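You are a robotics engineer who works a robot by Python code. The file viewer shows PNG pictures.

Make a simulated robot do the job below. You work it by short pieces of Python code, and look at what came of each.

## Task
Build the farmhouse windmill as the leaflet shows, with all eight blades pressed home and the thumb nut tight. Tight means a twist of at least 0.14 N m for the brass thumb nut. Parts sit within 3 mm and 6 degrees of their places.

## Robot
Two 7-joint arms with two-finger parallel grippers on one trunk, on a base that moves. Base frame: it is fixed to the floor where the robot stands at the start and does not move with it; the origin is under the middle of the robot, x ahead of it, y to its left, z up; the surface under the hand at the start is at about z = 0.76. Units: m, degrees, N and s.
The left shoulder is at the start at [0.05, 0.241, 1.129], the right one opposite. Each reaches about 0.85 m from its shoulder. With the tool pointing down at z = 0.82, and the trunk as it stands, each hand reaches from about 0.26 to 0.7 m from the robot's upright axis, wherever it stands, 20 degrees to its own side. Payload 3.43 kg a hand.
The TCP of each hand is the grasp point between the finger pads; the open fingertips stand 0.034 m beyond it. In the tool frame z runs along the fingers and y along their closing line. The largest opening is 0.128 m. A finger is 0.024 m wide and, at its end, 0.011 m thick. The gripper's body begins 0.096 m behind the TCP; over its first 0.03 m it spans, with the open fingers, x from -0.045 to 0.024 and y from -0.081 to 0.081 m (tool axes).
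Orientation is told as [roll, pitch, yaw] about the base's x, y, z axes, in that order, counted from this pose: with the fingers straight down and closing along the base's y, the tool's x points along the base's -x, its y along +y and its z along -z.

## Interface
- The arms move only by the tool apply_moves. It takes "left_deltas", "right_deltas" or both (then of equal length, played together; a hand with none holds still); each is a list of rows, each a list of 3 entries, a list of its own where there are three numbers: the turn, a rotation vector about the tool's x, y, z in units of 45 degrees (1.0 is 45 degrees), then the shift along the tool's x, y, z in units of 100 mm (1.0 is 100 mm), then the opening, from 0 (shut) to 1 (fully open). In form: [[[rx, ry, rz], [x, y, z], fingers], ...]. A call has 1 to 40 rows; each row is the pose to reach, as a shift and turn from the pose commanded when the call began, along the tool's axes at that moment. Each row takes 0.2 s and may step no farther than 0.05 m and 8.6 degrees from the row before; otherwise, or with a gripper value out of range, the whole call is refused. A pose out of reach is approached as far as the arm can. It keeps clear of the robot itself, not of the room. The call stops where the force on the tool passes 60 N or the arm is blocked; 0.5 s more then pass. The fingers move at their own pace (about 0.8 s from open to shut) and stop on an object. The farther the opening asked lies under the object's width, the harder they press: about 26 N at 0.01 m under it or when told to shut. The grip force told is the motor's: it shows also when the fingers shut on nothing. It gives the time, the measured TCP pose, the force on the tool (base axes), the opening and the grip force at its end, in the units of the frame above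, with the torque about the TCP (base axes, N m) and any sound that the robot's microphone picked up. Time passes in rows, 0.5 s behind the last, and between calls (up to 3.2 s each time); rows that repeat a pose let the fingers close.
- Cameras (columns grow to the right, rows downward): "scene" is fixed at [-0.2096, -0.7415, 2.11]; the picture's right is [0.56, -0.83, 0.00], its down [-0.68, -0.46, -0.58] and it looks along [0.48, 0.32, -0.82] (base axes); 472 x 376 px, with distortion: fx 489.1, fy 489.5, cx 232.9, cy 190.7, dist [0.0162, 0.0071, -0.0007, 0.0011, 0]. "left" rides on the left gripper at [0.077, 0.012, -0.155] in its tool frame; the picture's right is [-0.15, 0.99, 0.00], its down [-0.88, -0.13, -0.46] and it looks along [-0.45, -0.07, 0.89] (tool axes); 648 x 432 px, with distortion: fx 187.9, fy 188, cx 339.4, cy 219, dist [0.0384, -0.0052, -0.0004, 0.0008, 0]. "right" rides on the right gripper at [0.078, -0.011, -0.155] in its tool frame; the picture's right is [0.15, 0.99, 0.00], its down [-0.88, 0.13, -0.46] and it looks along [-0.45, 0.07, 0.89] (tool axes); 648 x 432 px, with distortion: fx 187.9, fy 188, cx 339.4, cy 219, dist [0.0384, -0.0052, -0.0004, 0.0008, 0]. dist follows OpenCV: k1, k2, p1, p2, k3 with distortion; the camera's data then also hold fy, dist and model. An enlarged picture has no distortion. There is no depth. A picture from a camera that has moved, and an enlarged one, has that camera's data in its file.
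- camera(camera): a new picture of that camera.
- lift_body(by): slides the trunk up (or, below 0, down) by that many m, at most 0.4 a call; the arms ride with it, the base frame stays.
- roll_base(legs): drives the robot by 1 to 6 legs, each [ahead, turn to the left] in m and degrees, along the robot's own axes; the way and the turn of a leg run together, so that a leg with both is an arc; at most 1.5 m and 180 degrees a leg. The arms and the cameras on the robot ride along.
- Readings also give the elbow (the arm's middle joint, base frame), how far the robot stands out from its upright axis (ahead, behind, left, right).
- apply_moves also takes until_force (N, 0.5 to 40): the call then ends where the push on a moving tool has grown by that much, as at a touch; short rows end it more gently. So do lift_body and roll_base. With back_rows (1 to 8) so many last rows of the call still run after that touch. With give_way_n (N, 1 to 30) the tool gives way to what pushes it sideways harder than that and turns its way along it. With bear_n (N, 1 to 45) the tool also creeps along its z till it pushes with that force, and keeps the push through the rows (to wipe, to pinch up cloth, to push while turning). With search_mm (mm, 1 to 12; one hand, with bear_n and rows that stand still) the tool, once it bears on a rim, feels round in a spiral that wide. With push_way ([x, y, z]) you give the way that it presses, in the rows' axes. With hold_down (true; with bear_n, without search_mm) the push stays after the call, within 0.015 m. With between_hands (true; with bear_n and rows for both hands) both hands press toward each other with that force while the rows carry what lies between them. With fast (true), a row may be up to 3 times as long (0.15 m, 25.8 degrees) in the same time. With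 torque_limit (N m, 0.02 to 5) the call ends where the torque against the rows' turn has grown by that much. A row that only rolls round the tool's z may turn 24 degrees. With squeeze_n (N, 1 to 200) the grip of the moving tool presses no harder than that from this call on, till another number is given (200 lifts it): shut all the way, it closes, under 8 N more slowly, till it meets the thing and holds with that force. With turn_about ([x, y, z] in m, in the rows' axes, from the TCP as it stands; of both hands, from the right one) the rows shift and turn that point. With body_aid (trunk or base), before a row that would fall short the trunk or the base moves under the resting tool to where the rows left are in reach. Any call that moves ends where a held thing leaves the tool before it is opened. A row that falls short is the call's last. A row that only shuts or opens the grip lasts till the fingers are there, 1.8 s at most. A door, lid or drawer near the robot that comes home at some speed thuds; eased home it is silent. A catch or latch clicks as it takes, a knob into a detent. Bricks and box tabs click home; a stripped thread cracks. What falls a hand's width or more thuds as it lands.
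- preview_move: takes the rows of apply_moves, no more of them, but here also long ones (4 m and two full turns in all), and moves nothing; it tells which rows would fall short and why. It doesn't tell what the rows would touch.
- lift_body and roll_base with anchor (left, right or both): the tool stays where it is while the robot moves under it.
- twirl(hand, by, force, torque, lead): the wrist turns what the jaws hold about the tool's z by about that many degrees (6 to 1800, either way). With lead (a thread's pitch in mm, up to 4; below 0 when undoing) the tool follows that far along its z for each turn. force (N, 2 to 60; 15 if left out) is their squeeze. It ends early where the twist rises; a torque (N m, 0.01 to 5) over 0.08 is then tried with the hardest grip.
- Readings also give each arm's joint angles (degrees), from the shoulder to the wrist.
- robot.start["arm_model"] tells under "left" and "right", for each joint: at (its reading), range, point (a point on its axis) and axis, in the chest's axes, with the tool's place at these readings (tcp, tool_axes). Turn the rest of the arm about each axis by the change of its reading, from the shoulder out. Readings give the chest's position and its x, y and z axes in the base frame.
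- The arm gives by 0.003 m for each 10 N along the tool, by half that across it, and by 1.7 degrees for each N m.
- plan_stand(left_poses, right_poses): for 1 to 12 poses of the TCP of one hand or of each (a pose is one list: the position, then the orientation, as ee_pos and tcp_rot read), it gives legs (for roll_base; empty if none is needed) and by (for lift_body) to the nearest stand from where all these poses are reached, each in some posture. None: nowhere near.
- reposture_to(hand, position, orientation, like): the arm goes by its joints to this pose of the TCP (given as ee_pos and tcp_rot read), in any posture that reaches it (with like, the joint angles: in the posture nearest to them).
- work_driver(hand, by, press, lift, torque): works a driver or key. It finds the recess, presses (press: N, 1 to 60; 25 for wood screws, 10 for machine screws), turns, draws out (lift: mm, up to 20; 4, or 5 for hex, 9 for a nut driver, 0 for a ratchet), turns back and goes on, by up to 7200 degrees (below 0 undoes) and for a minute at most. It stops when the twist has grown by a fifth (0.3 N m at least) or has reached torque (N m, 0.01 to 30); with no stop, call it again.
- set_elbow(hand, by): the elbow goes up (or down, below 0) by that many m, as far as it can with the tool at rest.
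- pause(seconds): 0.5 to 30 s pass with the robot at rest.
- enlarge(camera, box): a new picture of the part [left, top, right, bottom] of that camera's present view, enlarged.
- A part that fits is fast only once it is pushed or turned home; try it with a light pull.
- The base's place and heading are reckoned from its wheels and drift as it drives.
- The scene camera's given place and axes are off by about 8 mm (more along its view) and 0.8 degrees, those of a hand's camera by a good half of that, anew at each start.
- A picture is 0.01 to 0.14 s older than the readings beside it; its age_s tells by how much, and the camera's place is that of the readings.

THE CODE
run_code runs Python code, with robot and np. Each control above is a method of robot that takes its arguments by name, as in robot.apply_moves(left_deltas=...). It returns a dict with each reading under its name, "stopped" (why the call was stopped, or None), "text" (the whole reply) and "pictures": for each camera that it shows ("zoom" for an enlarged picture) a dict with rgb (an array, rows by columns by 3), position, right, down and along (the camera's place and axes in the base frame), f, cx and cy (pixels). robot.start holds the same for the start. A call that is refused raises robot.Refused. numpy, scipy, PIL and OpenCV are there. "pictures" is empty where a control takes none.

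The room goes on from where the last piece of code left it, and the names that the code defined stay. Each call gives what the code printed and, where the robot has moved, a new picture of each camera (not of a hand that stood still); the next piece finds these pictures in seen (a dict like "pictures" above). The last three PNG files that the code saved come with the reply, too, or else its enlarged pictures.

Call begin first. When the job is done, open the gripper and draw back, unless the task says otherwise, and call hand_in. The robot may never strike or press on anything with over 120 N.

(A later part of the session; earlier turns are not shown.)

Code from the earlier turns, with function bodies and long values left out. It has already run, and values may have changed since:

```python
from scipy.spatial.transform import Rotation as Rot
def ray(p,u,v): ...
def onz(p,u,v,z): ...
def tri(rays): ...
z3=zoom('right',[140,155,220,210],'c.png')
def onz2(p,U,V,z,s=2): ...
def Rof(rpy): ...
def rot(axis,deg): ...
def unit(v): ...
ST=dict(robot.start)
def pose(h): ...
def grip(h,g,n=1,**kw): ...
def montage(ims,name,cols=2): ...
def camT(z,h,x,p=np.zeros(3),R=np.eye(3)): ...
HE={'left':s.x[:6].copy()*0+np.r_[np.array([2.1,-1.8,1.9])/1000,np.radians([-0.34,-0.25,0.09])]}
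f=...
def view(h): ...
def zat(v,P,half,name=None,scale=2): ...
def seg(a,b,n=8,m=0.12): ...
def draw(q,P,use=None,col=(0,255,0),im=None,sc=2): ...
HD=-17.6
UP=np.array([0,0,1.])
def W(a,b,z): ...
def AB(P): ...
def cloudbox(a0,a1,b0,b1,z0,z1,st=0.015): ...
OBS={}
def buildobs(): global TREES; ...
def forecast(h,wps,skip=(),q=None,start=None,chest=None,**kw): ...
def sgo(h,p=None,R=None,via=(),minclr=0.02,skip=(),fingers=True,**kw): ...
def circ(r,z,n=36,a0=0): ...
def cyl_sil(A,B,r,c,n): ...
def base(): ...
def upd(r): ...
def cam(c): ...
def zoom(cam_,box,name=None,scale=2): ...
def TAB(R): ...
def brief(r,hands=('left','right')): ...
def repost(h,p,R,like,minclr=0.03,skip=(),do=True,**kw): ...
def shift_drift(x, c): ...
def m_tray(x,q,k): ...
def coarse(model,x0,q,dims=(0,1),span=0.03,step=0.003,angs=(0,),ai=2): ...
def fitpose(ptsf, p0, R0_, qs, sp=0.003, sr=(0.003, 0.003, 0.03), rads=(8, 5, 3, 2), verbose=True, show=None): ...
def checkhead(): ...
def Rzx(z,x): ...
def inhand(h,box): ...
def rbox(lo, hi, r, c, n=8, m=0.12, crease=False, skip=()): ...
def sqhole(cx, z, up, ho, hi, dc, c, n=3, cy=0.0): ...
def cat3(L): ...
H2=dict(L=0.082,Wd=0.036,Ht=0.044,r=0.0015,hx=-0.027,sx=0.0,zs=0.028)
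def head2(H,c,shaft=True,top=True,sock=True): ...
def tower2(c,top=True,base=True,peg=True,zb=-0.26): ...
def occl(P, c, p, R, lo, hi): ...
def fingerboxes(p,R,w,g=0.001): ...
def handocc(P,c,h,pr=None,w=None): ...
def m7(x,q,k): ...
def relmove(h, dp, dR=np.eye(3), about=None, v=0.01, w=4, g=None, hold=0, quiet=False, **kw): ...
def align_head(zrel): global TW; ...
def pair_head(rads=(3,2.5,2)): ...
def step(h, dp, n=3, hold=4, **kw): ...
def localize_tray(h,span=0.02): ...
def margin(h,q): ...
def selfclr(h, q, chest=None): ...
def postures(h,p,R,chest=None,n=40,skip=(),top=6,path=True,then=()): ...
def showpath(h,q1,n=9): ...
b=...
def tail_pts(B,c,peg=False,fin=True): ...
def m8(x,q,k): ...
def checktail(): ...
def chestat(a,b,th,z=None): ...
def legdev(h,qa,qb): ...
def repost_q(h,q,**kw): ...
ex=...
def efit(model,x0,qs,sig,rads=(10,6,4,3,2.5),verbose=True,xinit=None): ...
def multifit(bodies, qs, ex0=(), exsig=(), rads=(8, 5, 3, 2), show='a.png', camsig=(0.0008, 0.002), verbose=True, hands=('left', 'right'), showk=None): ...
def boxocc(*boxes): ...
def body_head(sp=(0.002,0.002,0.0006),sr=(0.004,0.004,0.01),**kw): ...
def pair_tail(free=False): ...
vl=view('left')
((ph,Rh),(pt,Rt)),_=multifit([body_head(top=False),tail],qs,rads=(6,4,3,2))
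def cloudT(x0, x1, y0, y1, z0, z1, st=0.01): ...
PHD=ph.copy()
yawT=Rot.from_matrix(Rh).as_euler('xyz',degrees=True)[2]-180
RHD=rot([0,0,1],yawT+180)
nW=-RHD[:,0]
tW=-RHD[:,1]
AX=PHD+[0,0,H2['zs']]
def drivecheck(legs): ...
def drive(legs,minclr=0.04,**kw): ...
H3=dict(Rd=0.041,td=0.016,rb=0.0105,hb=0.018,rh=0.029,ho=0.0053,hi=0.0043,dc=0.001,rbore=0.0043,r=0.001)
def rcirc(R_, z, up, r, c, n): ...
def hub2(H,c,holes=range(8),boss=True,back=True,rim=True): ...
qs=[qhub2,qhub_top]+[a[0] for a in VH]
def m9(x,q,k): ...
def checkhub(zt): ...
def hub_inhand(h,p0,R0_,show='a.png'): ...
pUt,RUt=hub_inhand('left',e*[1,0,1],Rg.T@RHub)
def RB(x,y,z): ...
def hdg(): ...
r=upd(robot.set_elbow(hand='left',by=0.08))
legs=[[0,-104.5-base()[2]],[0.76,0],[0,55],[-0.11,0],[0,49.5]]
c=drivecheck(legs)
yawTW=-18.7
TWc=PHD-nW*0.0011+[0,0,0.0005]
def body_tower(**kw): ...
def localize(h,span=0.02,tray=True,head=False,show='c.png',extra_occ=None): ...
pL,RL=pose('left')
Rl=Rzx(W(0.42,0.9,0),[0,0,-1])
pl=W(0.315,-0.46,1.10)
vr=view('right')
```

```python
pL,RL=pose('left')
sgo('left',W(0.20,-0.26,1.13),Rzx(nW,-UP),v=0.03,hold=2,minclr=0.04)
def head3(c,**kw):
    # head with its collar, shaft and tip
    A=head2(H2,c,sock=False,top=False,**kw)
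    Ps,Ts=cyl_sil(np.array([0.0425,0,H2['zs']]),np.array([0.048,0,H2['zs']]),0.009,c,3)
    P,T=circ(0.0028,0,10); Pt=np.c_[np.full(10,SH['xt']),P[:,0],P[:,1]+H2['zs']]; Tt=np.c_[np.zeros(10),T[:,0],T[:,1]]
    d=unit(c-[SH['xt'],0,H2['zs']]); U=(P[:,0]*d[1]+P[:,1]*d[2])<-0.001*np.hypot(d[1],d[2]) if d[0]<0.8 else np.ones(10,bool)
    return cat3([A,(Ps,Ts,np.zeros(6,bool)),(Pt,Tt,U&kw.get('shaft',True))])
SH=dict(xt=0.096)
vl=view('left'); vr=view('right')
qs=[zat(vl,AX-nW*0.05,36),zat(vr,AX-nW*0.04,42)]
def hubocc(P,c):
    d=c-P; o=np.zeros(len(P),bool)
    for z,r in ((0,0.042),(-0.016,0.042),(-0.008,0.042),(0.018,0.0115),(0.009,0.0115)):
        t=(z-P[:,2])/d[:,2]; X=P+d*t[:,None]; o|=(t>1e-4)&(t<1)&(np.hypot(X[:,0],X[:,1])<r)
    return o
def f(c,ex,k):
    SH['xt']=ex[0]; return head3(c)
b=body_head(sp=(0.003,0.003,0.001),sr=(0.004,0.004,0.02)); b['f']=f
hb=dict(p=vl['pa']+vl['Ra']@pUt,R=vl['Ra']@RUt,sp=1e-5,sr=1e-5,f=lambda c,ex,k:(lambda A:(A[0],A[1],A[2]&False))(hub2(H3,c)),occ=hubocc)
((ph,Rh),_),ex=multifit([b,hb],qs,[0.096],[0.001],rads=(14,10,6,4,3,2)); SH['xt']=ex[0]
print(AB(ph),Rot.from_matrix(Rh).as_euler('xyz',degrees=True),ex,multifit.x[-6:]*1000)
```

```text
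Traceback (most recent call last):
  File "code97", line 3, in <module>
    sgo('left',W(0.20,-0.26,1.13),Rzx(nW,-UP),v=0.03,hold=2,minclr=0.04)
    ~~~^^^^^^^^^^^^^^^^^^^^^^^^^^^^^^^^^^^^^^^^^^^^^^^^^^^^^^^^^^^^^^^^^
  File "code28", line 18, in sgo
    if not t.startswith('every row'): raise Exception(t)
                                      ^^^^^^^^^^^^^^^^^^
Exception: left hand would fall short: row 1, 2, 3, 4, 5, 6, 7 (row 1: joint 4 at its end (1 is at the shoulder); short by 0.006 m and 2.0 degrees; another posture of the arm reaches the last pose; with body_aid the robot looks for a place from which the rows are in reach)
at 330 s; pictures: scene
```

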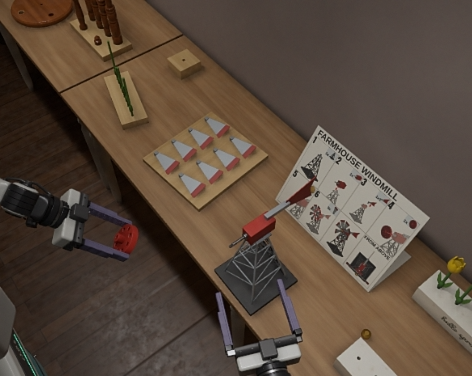

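```python
sgo('left',W(0.27,-0.29,1.125),Rzx(nW,-UP),via=[(W(0.24,-0.22,1.10),None)],v=0.03,hold=2,minclr=0.04)
def head3(c,**kw):
    A=head2(H2,c,sock=False,top=False,**kw)
    P,T=circ(0.0028,0,10); Pt=np.c_[np.full(10,SH['xt']),P[:,0],P[:,1]+H2['zs']]; Tt=np.c_[np.zeros(10),T[:,0],T[:,1]]
    d=unit(c-[SH['xt'],0,H2['zs']]); U=(P[:,0]*d[1]+P[:,1]*d[2])<-0.001*np.hypot(d[1],d[2]) if d[0]<0.8 else np.ones(10,bool)
    return cat3([A,(Pt,Tt,U&kw.get('shaft',True))])
SH=dict(xt=0.096)
vl=view('left'); vr=view('right')
qs=[zat(vl,AX-nW*0.05,36),zat(vr,AX-nW*0.04,42)]
def hubocc(P,c):
    d=c-P; o=np.zeros(len(P),bool)
    for z,r in ((0,0.042),(-0.016,0.042),(-0.008,0.042),(0.018,0.0115),(0.009,0.0115)):
        t=(z-P[:,2])/d[:,2]; X=P+d*t[:,None]; o|=(t>1e-4)&(t<1)&(np.hypot(X[:,0],X[:,1])<r)
    return o
def f(c,ex,k):
    SH['xt']=ex[0]; return head3(c)
b=body_head(sp=(0.003,0.003,0.001),sr=(0.004,0.004,0.02)); b['f']=f
hb=dict(p=vl['pa']+vl['Ra']@pUt,R=vl['Ra']@RUt,sp=1e-5,sr=1e-5,f=lambda c,ex,k:(lambda A:(A[0],A[1],A[2]&False))(hub2(H3,c)),occ=hubocc)
((ph,Rh),_),ex=multifit([b,hb],qs,[0.096],[0.001],rads=(14,10,6,4,3,2)); SH['xt']=ex[0]
print(AB(ph),Rot.from_matrix(Rh).as_euler('xyz',degrees=True),ex,multifit.x[-6:]*1000)
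```

```text
t=333.4 stopped=None
 left abz=[ 0.2705 -0.2897  1.1251] rot=[166.3 -89.9 176.1] Fabz=[-0.2  0.2 -1.6] M=[ 0.02 -0.04  0.01] w=0.0807 g=25.5 q=[  92   14 -110  120   -3 -106  109]
  forecast (0.098, 'shaft', 44) now (0.098, 'shaft', 44)
fit ['90/90 med0.28 in82', '81/84 med0.25 in74']
[ 0.4742 -0.3003  1.0201] [  0.0052   0.3199 162.1087] [0.0957] [ 0.1189  2.3682 -0.5374  0.3038 -1.2948  4.0627]
at 334 s; pictures: scene, left, a.png
```

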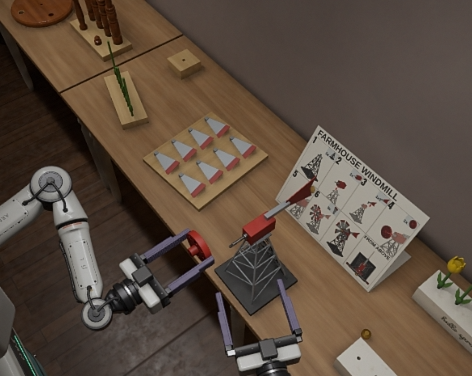

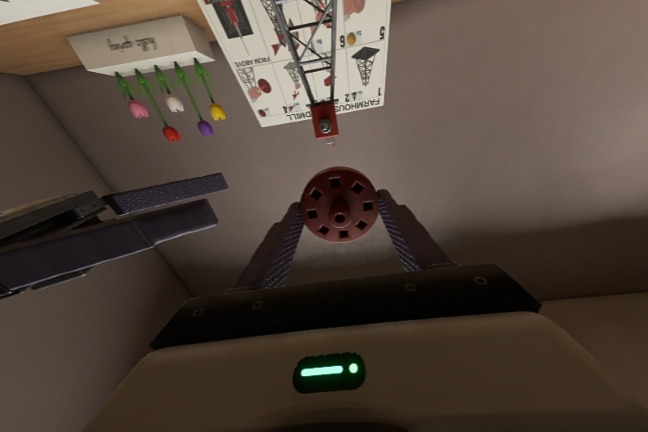

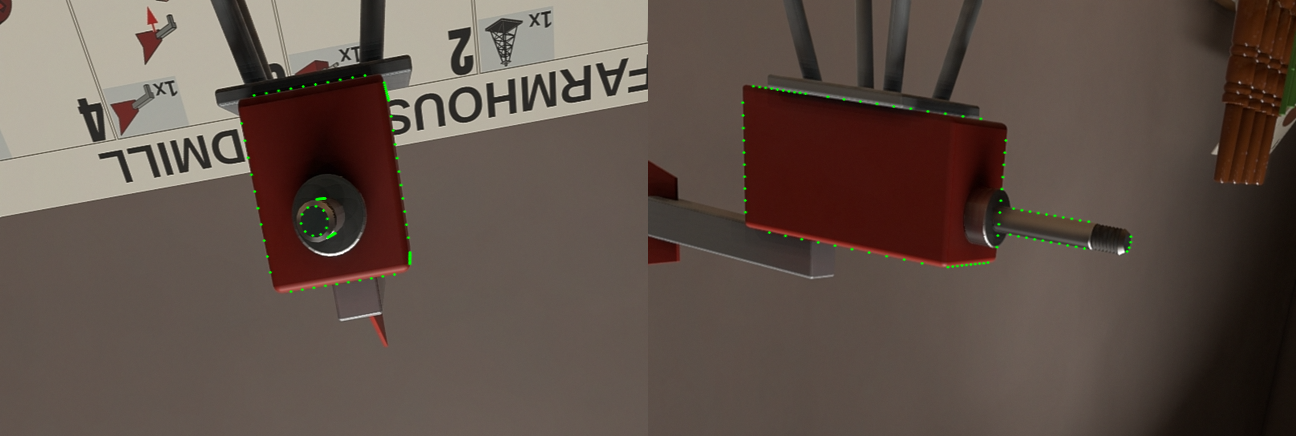

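```python
def sethead(ph,Rh):
    global PHD,RHD,nW,tW,AX,yawT,TWc
    PHD=ph.copy(); RHD=Rh.copy(); nW=-RHD[:,0]; tW=-RHD[:,1]; AX=PHD+RHD@[0,0,H2['zs']]; yawT=np.degrees(np.arctan2(nW[1],nW[0]))
sethead(ph,Rh)
def hub_target(Rcur):
    # hub frame on the shaft with the hole pattern nearest to the present one
    best=None
    for k in range(8):
        R=Rzx(-nW,UP)@rot([0,0,1],45*k); a=Rot.from_matrix(R@Rcur.T).magnitude()
        if best is None or a<best[0]: best=(a,R)
    return best[1]
pL,RL=vl['pa'],vl['Ra']; pu=pL+RL@pUt; Ru=RL@RUt
relmove('left',AX-nW*(SH['xt']+0.016+0.012)-pu,hub_target(Ru)@Ru.T,about=pu,v=0.012,hold=2)
def pair_hub(extra=(),rads=(8,5,3,2)):
    vl=view('left'); vr=view('right'); pu=vl['pa']+vl['Ra']@pUt
    qs=[zat(vl,pu+nW*0.01-UP*0.025,62),zat(vr,AX-nW*0.062,52)]+list(extra)
    b=body_head(sp=(0.0015,0.0015,0.001),sr=(0.003,0.003,0.004)); b['f']=lambda c,ex,k:head3(c)
    hb=dict(p=pu,R=vl['Ra']@RUt,sp=0.0002,sr=0.004,f=lambda c,ex,k:hub2(H3,c,boss=c[2]>0.05),occ=hubocc)
    ((ph,Rh),(pu,Ru)),_=multifit([b,hb],qs,rads=rads,camsig=(0.0015,0.003))
    tip=ph+Rh@[SH['xt'],0,H2['zs']]; back=pu+Ru@[0,0,-0.016]; Rn=Rh@rot([0,0,1],180)
    print('hub back rel tip (n,t,up) mm',Rn.T@(back-tip)*1000,'axis',np.degrees(Rn.T@Ru[:,2])[1:],'head',AB(ph),'cam',multifit.x[12:]*1000)
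    return ph,Rh,pu,Ru,tip,back,qs
ph,Rh,pu,Ru,tip,back,qs=pair_hub()
```

```text
t=336.6 stopped=None
 left abz=[ 0.3302 -0.3     1.0487] rot=[168.6 -89.9 173.6] Fabz=[-0.6  0.1 -0.5] M=[0.02 0.05 0.01] w=0.0807 g=25.9 q=[  87   10 -117  102   -8  -95  116]
fit ['158/173 med0.22 in128', '155/168 med0.21 in149']
hub back rel tip (n,t,up) mm [-10.7619  -1.3145  -0.2437] axis [0.1786 0.3299] head [ 0.4728 -0.2994  1.02  ] cam [ 0.939   2.0848 -0.9076  1.3587 -2.2373  0.2298]
at 338 s; pictures: scene, left, a.png
```

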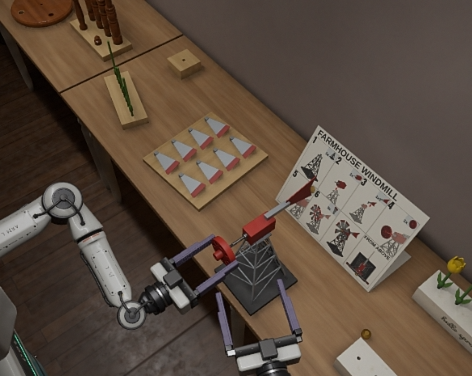

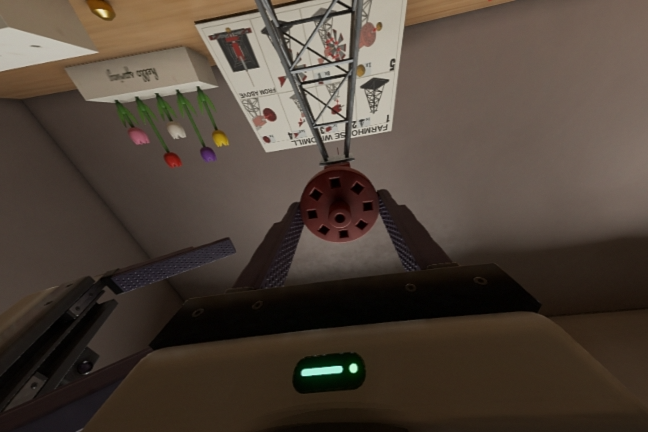

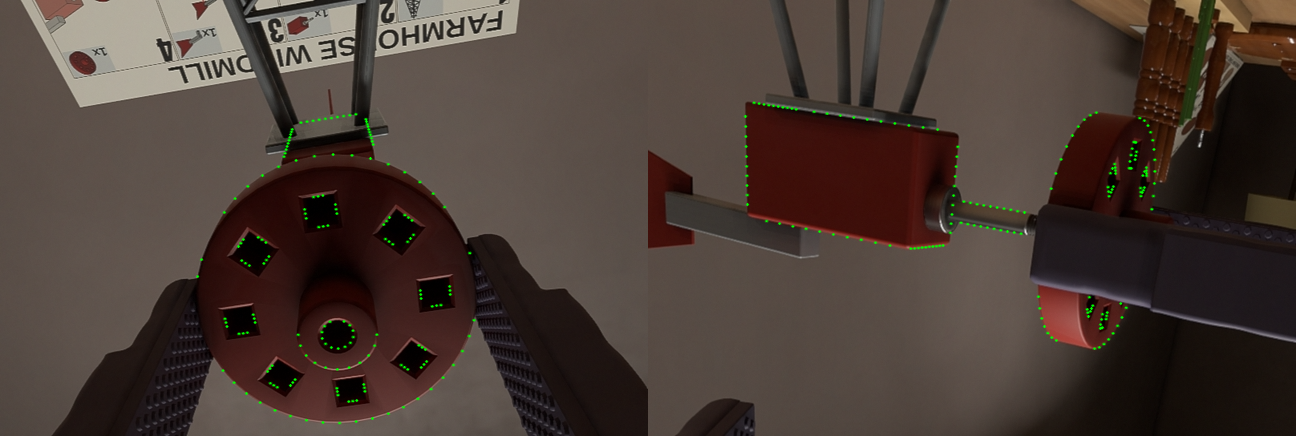

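```python
qside=qs[1]; qside['id']='side'; qside['occ']={h:(pose(h),ST[h+'_gripper_width']) for h in ('left','right')}
Rt_=Rof([0,-15,HD+60]); pt_=W(0.40,-0.29,1.19)
wp=[(W(0.33,-0.44,1.20),Rof([0,-50,HD+62])),(pt_,Rt_)]
print(forecast('right',wp))
sgo('right',pt_,Rt_,via=wp[:1],hold=2,v=0.03,minclr=0.04)
def pair_hub(rads=(8,5,3,2),extra=()):
    vl=view('left'); vr=view('right'); pu=vl['pa']+vl['Ra']@pUt
    qs=[zat(vl,pu,58),zat(vr,AX-nW*0.062,56)]+list(extra)
    b=body_head(sp=(0.0015,0.0015,0.001),sr=(0.003,0.003,0.006)); b['f']=lambda c,ex,k:(lambda A:(A[0],A[1],A[2]&(k>0)&((A[0][:,0]>-0.04)|(np.abs(A[0][:,1])>0.009))))(head3(c))
    hb=dict(p=pu,R=vl['Ra']@RUt,sp=0.0002,sr=0.004,f=lambda c,ex,k:hub2(H3,c,boss=c[2]>0.05,holes=range(8) if c[2]>0.15 else ()),occ=hubocc)
    ((ph,Rh),(pu,Ru)),_=multifit([b,hb],qs,rads=rads,camsig=(0.0015,0.003),showk=[1,2])
    tip=ph+Rh@[SH['xt'],0,H2['zs']]; back=pu+Ru@[0,0,-0.016]; Rn=Rh@rot([0,0,1],180)
    print('hub back rel tip (n,t,up) mm',Rn.T@(back-tip)*1000,'axis',np.degrees(Rn.T@Ru[:,2])[1:],'head',AB(ph),'cam',multifit.x[12:]*1000)
    return ph,Rh,pu,Ru,tip,back,qs
ph,Rh,pu,Ru,tip,back,qs=pair_hub(extra=[qside],rads=(12,8,5,3,2)); print(AB(qs[1]['position']))
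```

```text
((0.084, 'head', 44), np.float64(0.032082222294173963), array([ 105.4418,  -10.5835,  -63.9096,   19.6887, -100.8269,   96.4366,  150.904 ]))
Traceback (most recent call last):
  File "code100", line 6, in <module>
    sgo('right',pt_,Rt_,via=wp[:1],hold=2,v=0.03,minclr=0.04)
    ~~~^^^^^^^^^^^^^^^^^^^^^^^^^^^^^^^^^^^^^^^^^^^^^^^^^^^^^^
  File "code28", line 18, in sgo
    if not t.startswith('every row'): raise Exception(t)
                                      ^^^^^^^^^^^^^^^^^^
Exception: right hand would fall short: row 10 (row 10: the arm is stretched; short by 0.029 m and 6.0 degrees; no clear posture reaches the last pose from here; it does with the base 0.1 m ahead and 0.0 to the left; it does with the tool turned by [21.0, -22.0, 0.0] degrees about the base axes; with body_aid the robot looks for a place from which the rows are in reach)
at 338 s; pictures: scene
```

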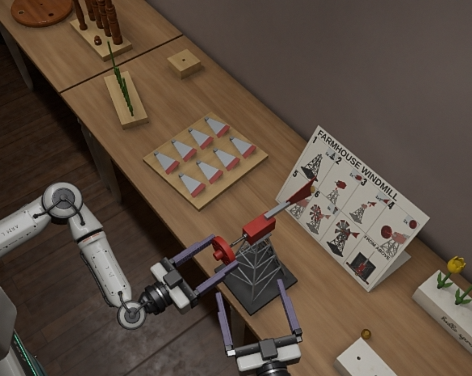

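```python
p,R=pose('right'); pm=W(0.29,-0.47,1.14)
sgo('right',pm,R@rot([0,0,1],-170),via=[(pm,R@rot([0,0,1],-85))],minclr=0.04) if forecast('right',[(pm,R@rot([0,0,1],-85)),(pm,R@rot([0,0,1],-170))])[1]<1e-3 else sgo('right',pm,R@rot([0,0,1],170),via=[(pm,R@rot([0,0,1],85))],minclr=0.04)
Rt_=Rzx(W(0.55,0.55,-0.62),UP); pt_=W(0.385,-0.35,1.16)
sgo('right',pt_,Rt_,hold=2,v=0.03,minclr=0.03)
def pair_hub(rads=(8,5,3,2),extra=()):
    vl=view('left'); vr=view('right'); pu=vl['pa']+vl['Ra']@pUt
    qs=[zat(vl,pu,58),zat(vr,AX-nW*0.062,56)]+list(extra)
    b=body_head(sp=(0.0015,0.0015,0.001),sr=(0.003,0.003,0.006)); b['f']=lambda c,ex,k:(lambda A:(A[0],A[1],A[2]&(k>0)&((A[0][:,0]>-0.04)|(np.abs(A[0][:,1])>0.009))))(head3(c))
    hb=dict(p=pu,R=vl['Ra']@RUt,sp=0.0002,sr=0.004,f=lambda c,ex,k:hub2(H3,c,boss=c[2]>0.05,holes=range(8) if c[2]>0.15 else ()),occ=hubocc)
    ((ph,Rh),(pu,Ru)),_=multifit([b,hb],qs,rads=rads,camsig=(0.0015,0.003),showk=[1,2])
    tip=ph+Rh@[SH['xt'],0,H2['zs']]; back=pu+Ru@[0,0,-0.016]; Rn=Rh@rot([0,0,1],180)
    print('hub back rel tip (n,t,up) mm',Rn.T@(back-tip)*1000,'axis',np.degrees(Rn.T@Ru[:,2])[1:],'head',AB(ph),'cam',multifit.x[12:]*1000)
    return ph,Rh,pu,Ru,tip,back,qs
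ph,Rh,pu,Ru,tip,back,qs=pair_hub(extra=[qside],rads=(12,8,5,3,2)); print(AB(qs[1]['position']))
```

```text
t=342.9 stopped=None
 right abz=[ 0.2897 -0.4694  1.1429] rot=[-89.3  80.3 138.1] Fabz=[0.1 0.2 0.9] M=[-0.02  0.03 -0.02] w=0.1282 g=0.1 q=[ 28  26   1  98 -79  68 -40]
  forecast (0.147, 'shaft', 45) now (0.172, 'head', 45)
t=344.6 stopped=None
 right abz=[ 0.3841 -0.3504  1.1571] rot=[  -0.5   51.7 -153. ] Fabz=[ 0.  -0.1 -0.1] M=[-0.01  0.01  0.01] w=0.1282 g=0.0 q=[  68   16  -35   84 -123   80   -1]
  forecast (0.083, 'shaft', 44) now (0.081, 'shaft', 44)
fit ['141/143 med0.15 in125', '104/109 med0.27 in78', '112/115 med0.19 in107']
hub back rel tip (n,t,up) mm [-10.1892   0.0538  -0.0101] axis [0.5258 0.3251] head [ 0.4724 -0.3001  1.02  ] cam [ 0.5409  1.2697 -2.2588  0.038  -1.8868  0.7319  0.6811  2.0733 -0.9278  1.4319 -2.1572  0.0184]
[ 0.3254 -0.395   1.316 ]
at 346 s; pictures: scene, right, a.png
```

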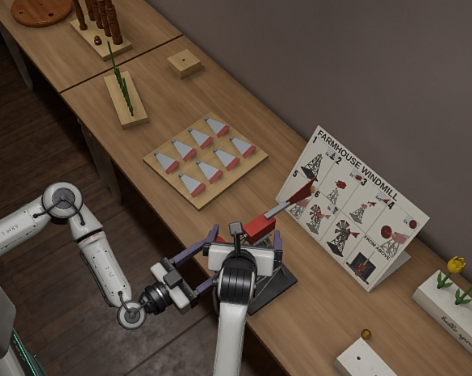

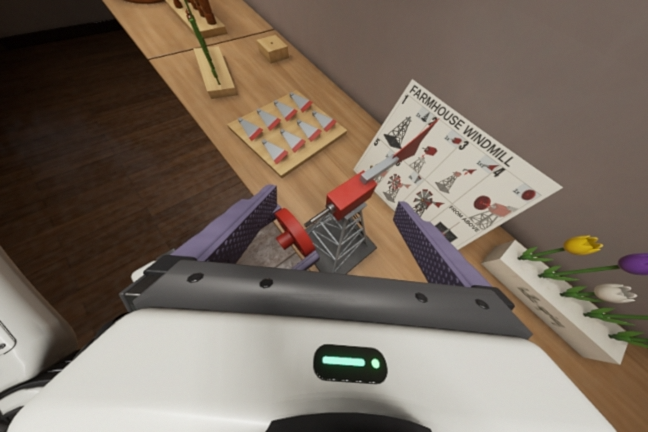

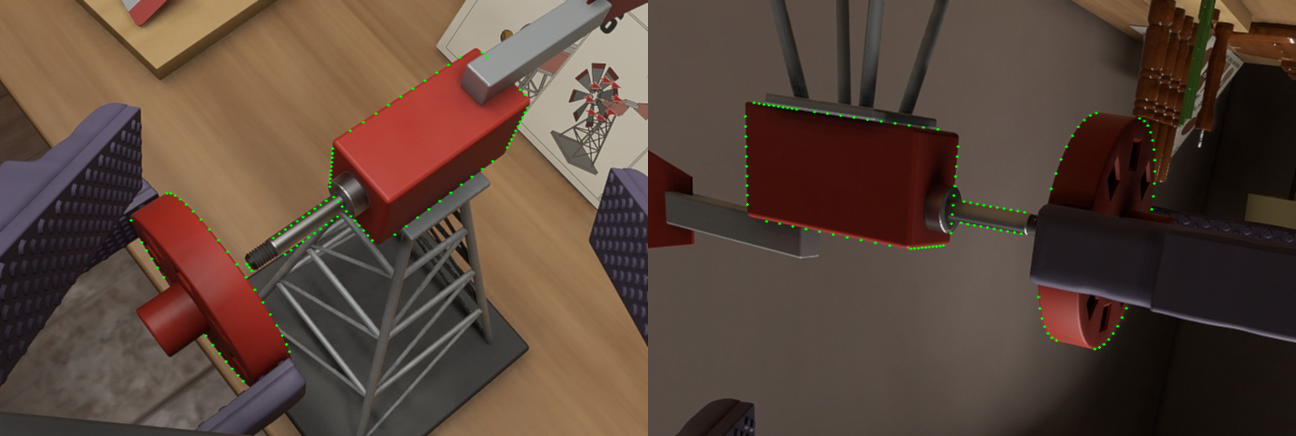

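```python
sethead(ph,Rh)
for d_ in (0.016,0.015,0.015,0.016):
    r=step('left',nW*d_,n=8,hold=3,until_force=4)
    if r['stopped']: break
vr=view('right'); zat(vr,AX-nW*0.055,34,'a.png',1);
```

```text
t=347.9 stopped=None
 left abz=[ 0.3452 -0.2997  1.0492] rot=[ 160.3  -89.8 -178. ] Fabz=[-0.9  0.4 -0.9] M=[ 0.02 -0.01  0.01] w=0.0807 g=25.7 q=[  86   10 -117   99   -8  -92  116]
t=350.5 stopped=None
 left abz=[ 0.362  -0.2994  1.0497] rot=[ 159.3  -89.8 -177. ] Fabz=[-0.2 -0.6 -1.7] M=[0.01 0.06 0.  ] w=0.0807 g=25.7 q=[  86   10 -116   96   -8  -89  116]
t=352.8 stopped=None
 left abz=[ 0.376  -0.2991  1.0505] rot=[ 161.5  -89.8 -179.2] Fabz=[ 0.3  0.2 -0.3] M=[0.02 0.04 0.01] w=0.0807 g=26.1 q=[  87   10 -117   94   -7  -86  117]
t=355.0 stopped=stopped in row 8 (left hand): the force on the tool changed by as much as was asked; the commanded pose now lies on the row's line, as far along as the tool got
 left abz=[ 0.387  -0.2993  1.0496] rot=[165.6 -89.7 176.9] Fabz=[-1.1 -0.1 -1.3] M=[0.02 0.02 0.  ] w=0.0807 g=26.2 q=[  87   10 -116   91   -7  -84  116]
  | stopped in row 8 (left hand): the force on the tool changed by as much as was asked; the commanded pose now lies on the row's line, as far along as the tool got
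at 356 s; pictures: scene, left, a.png
```

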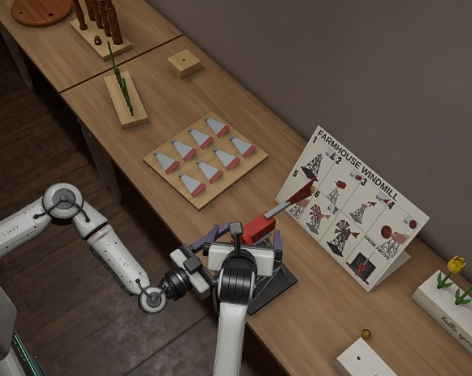

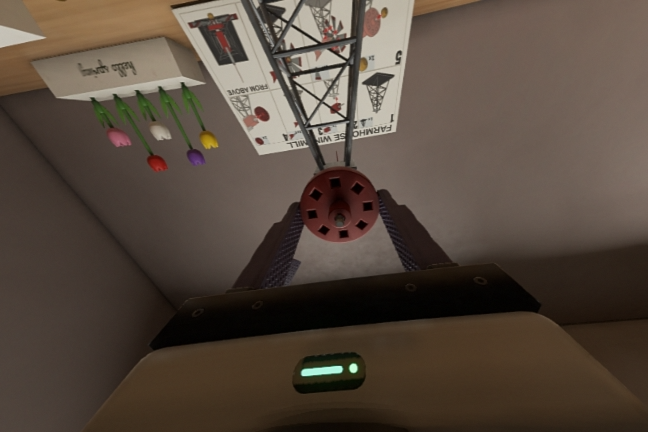

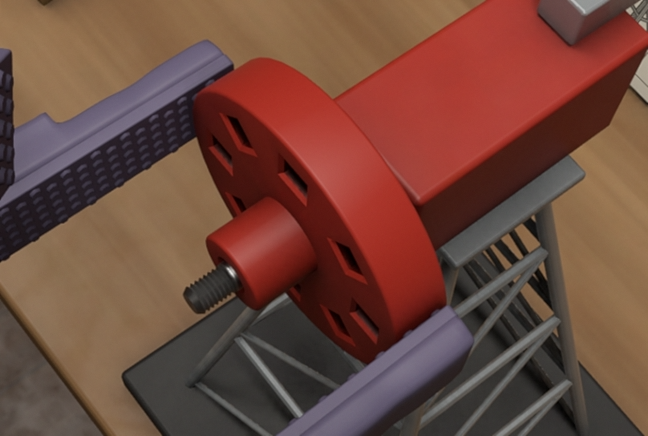

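```python
grip('left',0.85,2)
relmove('left',-nW*0.09,v=0.02,quiet=True)
vl=view('left'); vr=view('right')
PHUB=AX-nW*0.065; RHUB=hub_target(vl['Ra']@RUt)
def body_hub(**kw):
    d=dict(p=PHUB,R=RHUB,sp=0.0015,sr=np.array([0.01,0.01,0.05]),f=lambda c,ex,k:hub2(H3,c,boss=c[2]>0.05,holes=range(8) if c[2]>0.1 else ()),occ=hubocc); d.update(kw); return d
def hubphase(R): 
    x=R[:,0]; return np.degrees(np.arctan2(x@tW,x@UP))
((pu,Ru),),_=multifit([body_hub()],[zat(vl,PHUB,42),zat(vr,PHUB,40)],rads=(12,8,5,3,2),camsig=(0.0015,0.003))
print('hub face along axis',(AX-pu)@nW*1000,'off',(pu-AX)@tW*1000,(pu-AX)[2]*1000,'phase',hubphase(Ru),AB(Ru[:,2]))
sgo('left',W(0.12,0.05,1.10),Rof([0,-45,HD]),via=[(W(0.26,-0.15,1.08),Rof([0,-75,HD-10]))],v=0.035,minclr=0.03)
```

```text
t=356.6 stopped=None
 left abz=[ 0.3871 -0.2997  1.0496] rot=[ 162.2  -89.8 -179.9] Fabz=[ 0.7  0.9 -0.3] M=[ 0.03 -0.03  0.04] w=0.1085 g=0.0 q=[  87   10 -116   91   -7  -84  116]
fit ['161/165 med0.16 in143', '53/53 med0.19 in52']
hub face along axis 65.36031819243911 off 1.0569287093678628 -1.6483112327703164 phase -132.31903395418456 [-1.      0.0053 -0.0017]
Traceback (most recent call last):
  File "code103", line 12, in <module>
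    sgo('left',W(0.12,0.05,1.10),Rof([0,-45,HD]),via=[(W(0.26,-0.15,1.08),Rof([0,-75,HD-10]))],v=0.035,minclr=0.03)
    ~~~^^^^^^^^^^^^^^^^^^^^^^^^^^^^^^^^^^^^^^^^^^^^^^^^^^^^^^^^^^^^^^^^^^^^^^^^^^^^^^^^^^^^^^^^^^^^^^^^^^^^^^^^^^^^
  File "code28", line 18, in sgo
    if not t.startswith('every row'): raise Exception(t)
                                      ^^^^^^^^^^^^^^^^^^
Exception: left hand would fall short: row 5, 6, 7, 8, 9 (row 5: joint 4 at its end (1 is at the shoulder); short by 0.009 m and 1.0 degrees; the last pose is in reach with the trunk moved by -0.1 m; with body_aid the robot looks for a place from which the rows are in reach)
at 359 s; pictures: scene, left, a.png
```

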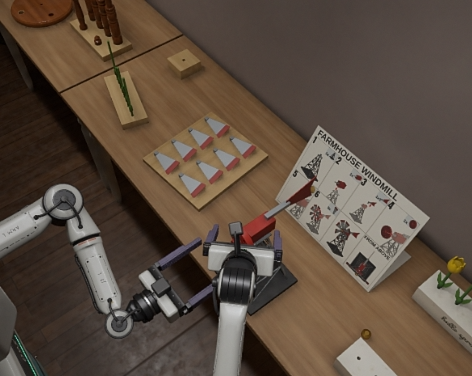

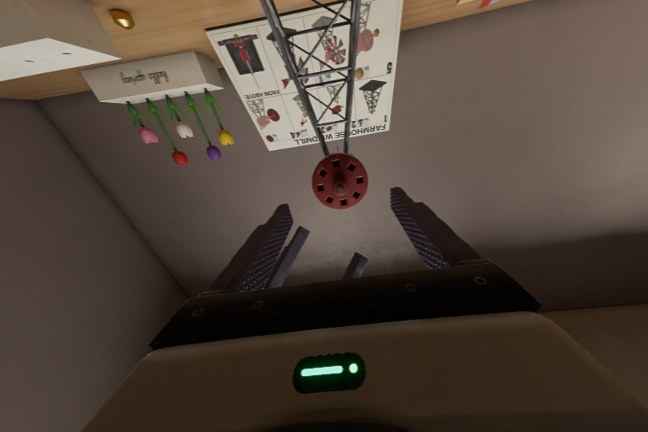

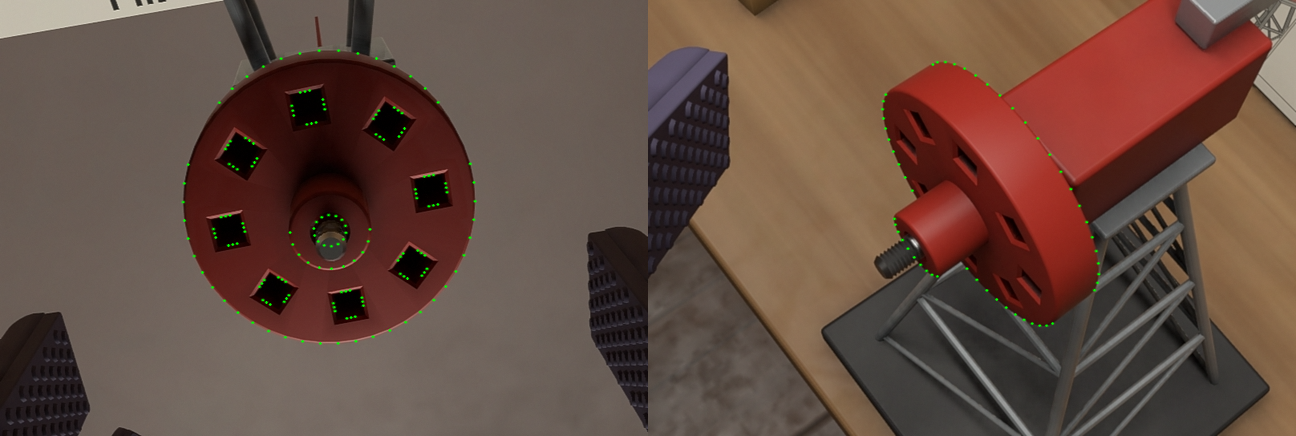

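```python
PHUB,RHUB=pu,Ru
OBS['hub']=np.array([PHUB+nW*d_+r_*(tW*np.cos(a)+UP*np.sin(a)) for d_ in (0,0.016) for r_ in (0.02,0.041) for a in np.linspace(0,6.28,20)]); buildobs()
sgo('left',W(0.19,0.06,1.03),Rof([0,-25,HD]),via=[(W(0.28,-0.14,1.05),Rof([0,-65,HD-10]))],v=0.035,minclr=0.03)
p,R=pose('right'); pm=W(0.28,-0.52,1.13)
sgo('right',pm,R,v=0.035,minclr=0.03,quiet=True)
NUT=W(0.5966,-0.6274,0.77)
ch5=chestat(0.03,-0.307,-0.5)
for yaw in (0,45,-45,90,180):
    print(yaw); postures('right',NUT+[0,0,0.1],Rof([0,0,HD+yaw]),chest=ch5,n=10,top=1,path=False,then=[(NUT+[0,0,0.03],None)],skip=('table',))
print(np.round(ST['right_joint angles']))
```

```text
t=361.9 stopped=None
 left abz=[0.1896 0.0599 1.0311] rot=[ -0.  -25.3 -17.6] Fabz=[-0.8  0.1  0.6] M=[0.03 0.03 0.03] w=0.1085 g=0.2 q=[ 125   83 -119  124   79  -73   42]
  forecast (0.048, 'shaft', 44) now (0.28, 'table', 44)
0
[ 69  39 -71  66  73 -88  24] marg 27 (-0.006, 'whitebox', 38) self 0.16 elbow [ 0.31 -0.73  1.12] path None
45
[ 64  37 -61  65  66 -92 -23] marg 23 (0.042, 'whitebox', 44) self 0.16 elbow [ 0.31 -0.72  1.1 ] path None
-45
[ 58  34 -49  66  57 -97  65] marg 18 (-0.004, 'whitebox', 44) self 0.15 elbow [ 0.31 -0.71  1.08] path None
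90
[ 76  40 -85  65 -98  82 115] marg 33 (0.015, 'whitebox', 39) self 0.17 elbow [ 0.32 -0.74  1.15] path None
180
[ 76  40 -84  65 -99  82  25] marg 33 (-0.006, 'whitebox', 39) self 0.17 elbow [ 0.32 -0.73  1.15] path None
[  47.   44.  -15.  110. -104.   84.   -6.]
at 363 s; pictures: scene, right, left
```

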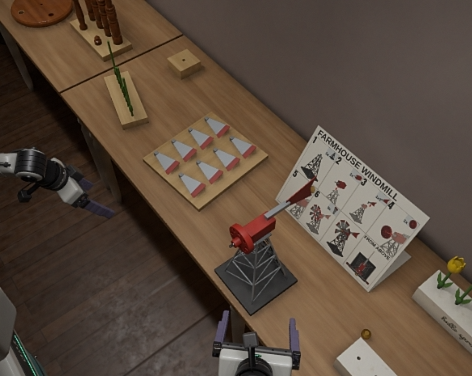

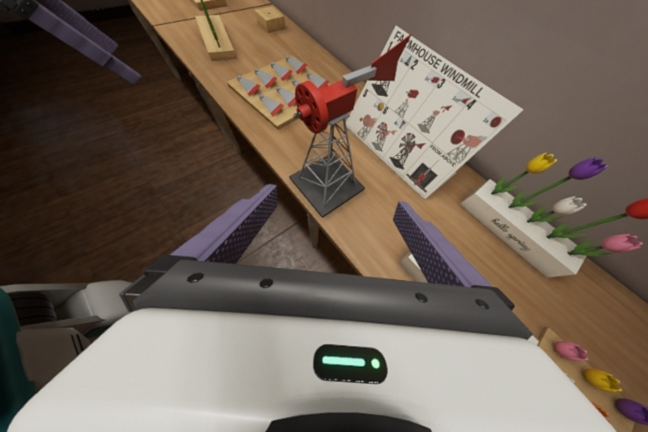

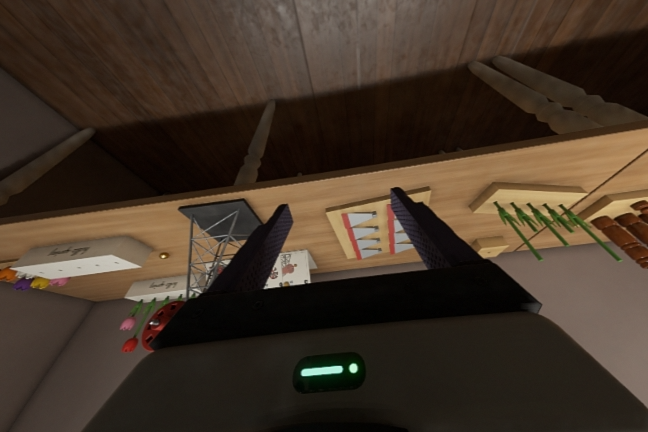

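```python
sgo('right',W(0.21,-0.62,1.02),Rof([0,10,HD+200]),v=0.035,minclr=0.04)
drive([[0.28,0]],minclr=0.05)
sgo('right',NUT+[0,0,0.125],Rof([0,0,HD+200]),v=0.03,hold=2,g=0.45)
vr=view('right'); qn1=zat(vr,NUT,24,'a.png'); print(AB(vr['cam']['position']))
```

```text
t=365.3 stopped=None
 right abz=[ 0.2087 -0.6226  1.0214] rot=[   0.1   10.3 -177.8] Fabz=[ 1.  -1.   0.4] M=[ 0.01  0.   -0.02] w=0.1282 g=0.0 q=[  60   56  -42  107 -104  106   20]
  forecast (0.206, 'hub', 44) now (0.253, 'table', 45)
drive: arms (0.165, 'whitebox', 45, 'right') body a range -0.517 0.225 end [ 0.024 -0.307 -0.521]
t=367.5 stopped=None
 left abz=[0.4652 0.0608 1.0294] rot=[  0.1 -25.2 -17.1] Fabz=[-0.1  0.5 -0.1] M=[ 0.02 -0.    0.  ] w=0.1085 g=0.1 q=[ 124   83 -120  124   79  -73   42]
 right abz=[ 0.4908 -0.6202  1.0217] rot=[   0.    10.1 -177. ] Fabz=[ 0.2  0.4 -0.3] M=[ 0.   -0.01 -0.02] w=0.1282 g=0.0 q=[  60   56  -42  107 -104  106   20]
base [ -0.0744  -0.3005 -17.9211] [ 0.0199 -0.3089 -0.3211] [0.533, 0.28, 0.611, 0.565]
t=369.3 stopped=None
 right abz=[ 0.5968 -0.6274  0.895 ] rot=[   0.2    0.  -177.5] Fabz=[ 0.2  0.1 -0.1] M=[-0.03 -0.02 -0.02] w=0.0579 g=0.0 q=[  65   36  -57   65 -116   96    1]
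  forecast (0.046, 'whitebox', 45) now (0.04, 'whitebox', 45)
[ 0.6663 -0.59    1.0499]
at 370 s; pictures: scene, right, left, a.png
```

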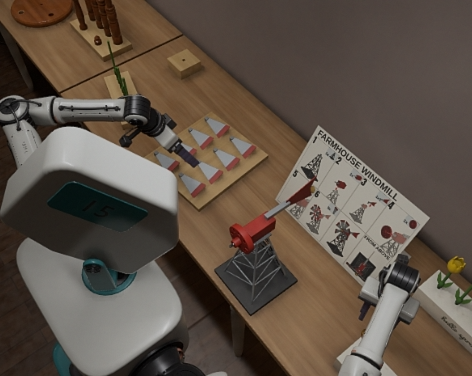

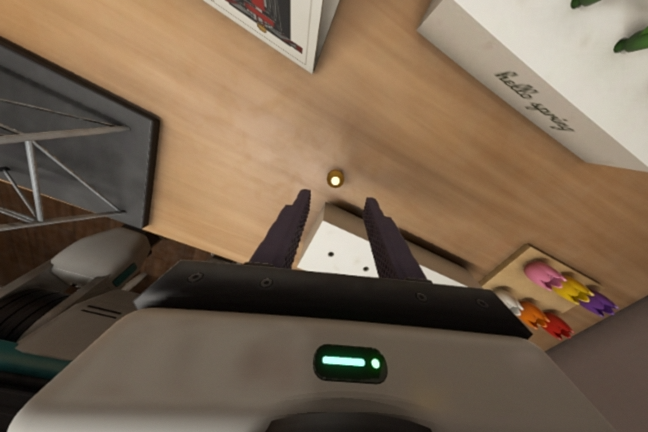

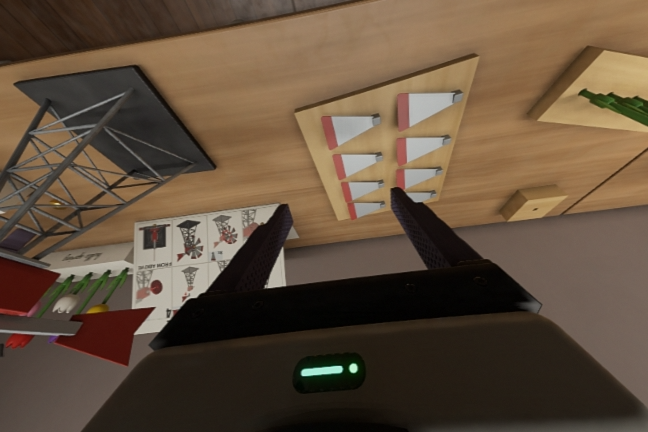

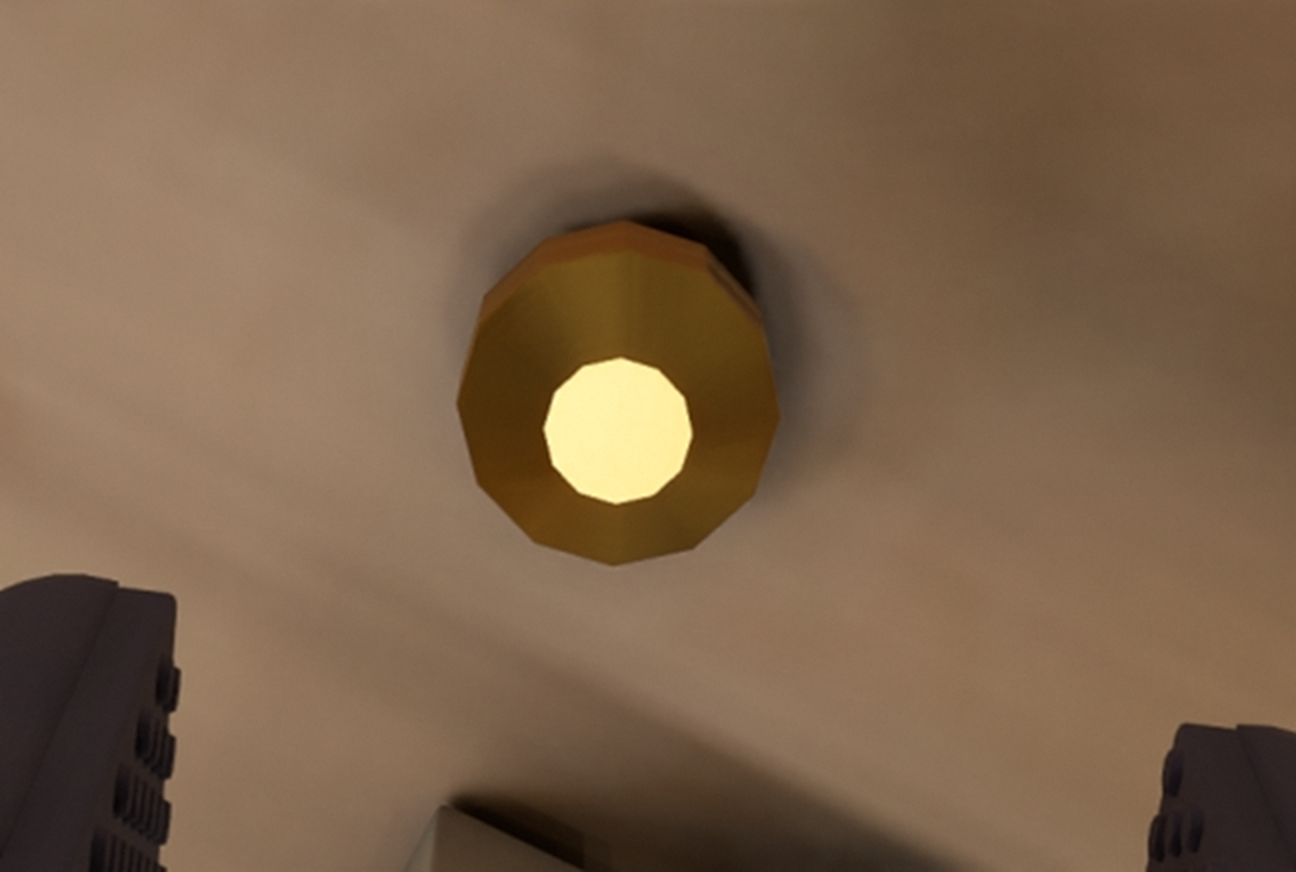

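```python
print('box corner',AB(onz2(qn1,445,803,0.76)),AB(onz(vr['cam'],470,266,0.76)),AB(tri([ray(vr['cam'],324,220),(onz2(qn1,445,803,0.76),UP)])[0]))
NP=dict(R=0.013,h1=0.010,r2=0.006,h2=0.017)
def nut_pts(N,c,top=True,n=3):
    Ps=[];Ts=[];U=[]
    V=lambda r,z,k:np.array([r*np.cos(k*np.pi/6),r*np.sin(k*np.pi/6),z])
    def vis(k,kind):
        a=(k+0.5)*np.pi/6; e=np.array([np.cos(a),np.sin(a),0]); ap=np.cos(np.pi/12)
        if kind=='side': return unit(c-V(N['R'],N['h1']/2,k))@e
        nr=unit(e*(N['h2']-N['h1'])+UP*(N['R']-N['r2'])*ap); return unit(c-V(N['R'],N['h1'],k))@nr
    vt=unit(c-[0,0,N['h2']])[2]; vb_=-unit(c)[2]
    for k in range(12):
        s_,cn=vis(k,'side'),vis(k,'cone')
        for a,b,u in ((V(N['R'],0,k),V(N['R'],0,k+1),s_*vb_<-0.002),(V(N['R'],N['h1'],k),V(N['R'],N['h1'],k+1),s_*cn<-0.002),(V(N['r2'],N['h2'],k),V(N['r2'],N['h2'],k+1),(cn*vt<-0.002) or (top and vt>0.3)),
                      (V(N['R'],0,k),V(N['R'],N['h1'],k),s_*vis(k-1,'side')<0 and abs(vt)<0.85),(V(N['R'],N['h1'],k),V(N['r2'],N['h2'],k),cn*vis(k-1,'cone')<0)):
            P,T=seg(a,b,n,0.3); Ps.append(P);Ts.append(T);U+=[u]*n
    return np.vstack(Ps),np.vstack(Ts),np.array(U)
zz=dict(z3); zz['cx']-=0.4; zz['cy']-=0.6
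q0=camT(zz,'right',HE['right'],np.array(robot.start['right_ee_pos']),Rof(robot.start['right_tcp_rot'])); q0['h']='right'; q0['id']='start'
Cn=onz2(qn1,618,430,0.777); V0=onz2(qn1,779,417,0.770); Cm=onz2(qn1,618,408,0.770); phn=np.degrees(np.arctan2(*(V0-Cm)[[1,0]])); print(AB(Cn),np.linalg.norm(V0-Cm),phn)
C0=onz2(z3,550,472,0.777); q0['position']=q0['position']+Cn-onz2(q0,550,472,0.777)
nk=list(NP)
b=dict(p=np.r_[Cn[:2],0.7598],R=rot([0,0,1],phn),sp=np.array([0.002,0.002,0.0003]),sr=np.array([1e-4,1e-4,0.05]),f=lambda c,ex,k:nut_pts(dict(zip(nk,ex)),c))
((pN,RN),),ex=multifit([b],[qn1,q0],[NP[k] for k in nk],[0.001,0.003,0.001,0.003],rads=(10,7,5,3,2),hands=(),camsig=(0.002,0.001))
print(AB(pN),ex*1000,Rot.from_matrix(RN).as_euler('xyz',degrees=True))
```

```text
box corner [ 0.5547 -0.6283  0.76  ] [ 0.5636 -0.9406  0.76  ] [ 0.5548 -0.6287  0.8258]
[ 0.5973 -0.6242  0.777 ] 0.013542036196152386 -83.06796142379562
fit ['72/72 med0.06 in72', '76/78 med0.11 in75']
[ 0.5971 -0.6243  0.7599] [13.5541 10.2235  6.1257 16.451 ] [  0.0001  -0.     -82.2151]
at 370 s; pictures: a.png
```

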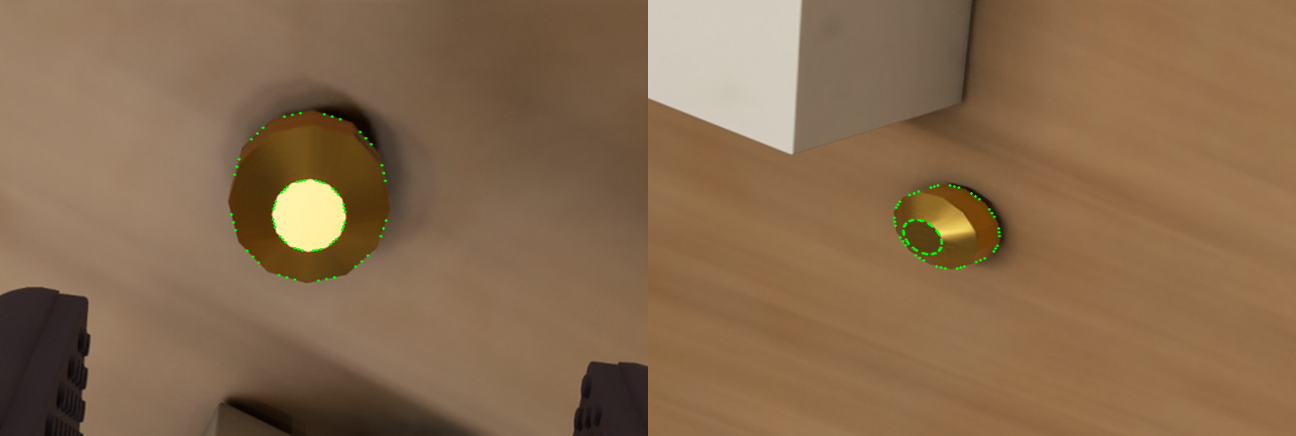

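```python
NP.update(dict(zip(nk,ex))); OBS['whitebox']=cloudbox(0.47,0.56,-0.95,-0.628,0.76,0.826,0.012); buildobs()
yawN=Rot.from_matrix(RN).as_euler('xyz',degrees=True)[2]; Rg=Rof([0,0,yawN-105])
def checknut(sz=0.0004):
    v=view('right'); q=zat(v,pN+[0,0,0.008],26)
    b=dict(p=pN,R=RN,sp=np.array([0.002,0.002,sz]),sr=np.array([1e-4,1e-4,0.02]),f=lambda c,ex,k:nut_pts(NP,c))
    ((p,R),),_=multifit([b],[q],rads=(14,10,6,3,2)); e=v['Ra'].T@(p-v['pa']); print('nut in tool',e*1000,'tilt',v['Ra'][:,2]); assert efit.inl>0.7
    return e,v
sgo('right',pN+[0,0,0.0355+0.025],Rg,g=0.33,v=0.015,hold=2,skip=('table',),minclr=0.008)
e,v=checknut()
relmove('right',v['Ra']@(e-[0,0,0.0355+0.006]),Rg@v['Ra'].T,v=0.005,until_force=4)
e,v=checknut()
r=step('right',v['Ra']@(e-[0,0,0.0355]),n=4,hold=2,until_force=3)
e,v=checknut()
```

```text
t=371.2 stopped=None
 right abz=[ 0.5955 -0.6241  0.8203] rot=[ -0.3  -0.4 172.9] Fabz=[0.1 1.3 0.7] M=[0.01 0.   0.02] w=0.0420 g=0.2 q=[  59   32  -58   57 -118   88    8]
  forecast (0.03, 'whitebox', 41) now (0.028, 'whitebox', 45)
fit ['72/72 med0.10 in72']
nut in tool [ 0.2871  1.3845 59.6983] tilt [-0.0069  0.0063 -1.    ]
t=373.0 stopped=None
 right abz=[ 0.5966 -0.6259  0.8036] rot=[  0.    0.  172.5] Fabz=[-0.2 -0.9 -0.4] M=[-0.    0.01  0.03] w=0.0420 g=0.0 q=[  58   32  -59   56 -119   85    8]
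fit ['72/72 med0.14 in72']
nut in tool [-0.5731 -1.1569 42.661 ] tilt [ 0.0001 -0.0002 -1.    ]
t=374.8 stopped=None
 right abz=[ 0.5964 -0.6263  0.7949] rot=[  0.    0.  172.5] Fabz=[0.3 1.  0.3] M=[-0.01  0.01 -0.01] w=0.0420 g=0.1 q=[  58   31  -59   54 -119   84    7]
fit ['72/72 med0.17 in72']
nut in tool [-0.999   0.0088 34.5552] tilt [ 0.0003  0.0004 -1.    ]
at 375 s; pictures: scene, right, a.png
```

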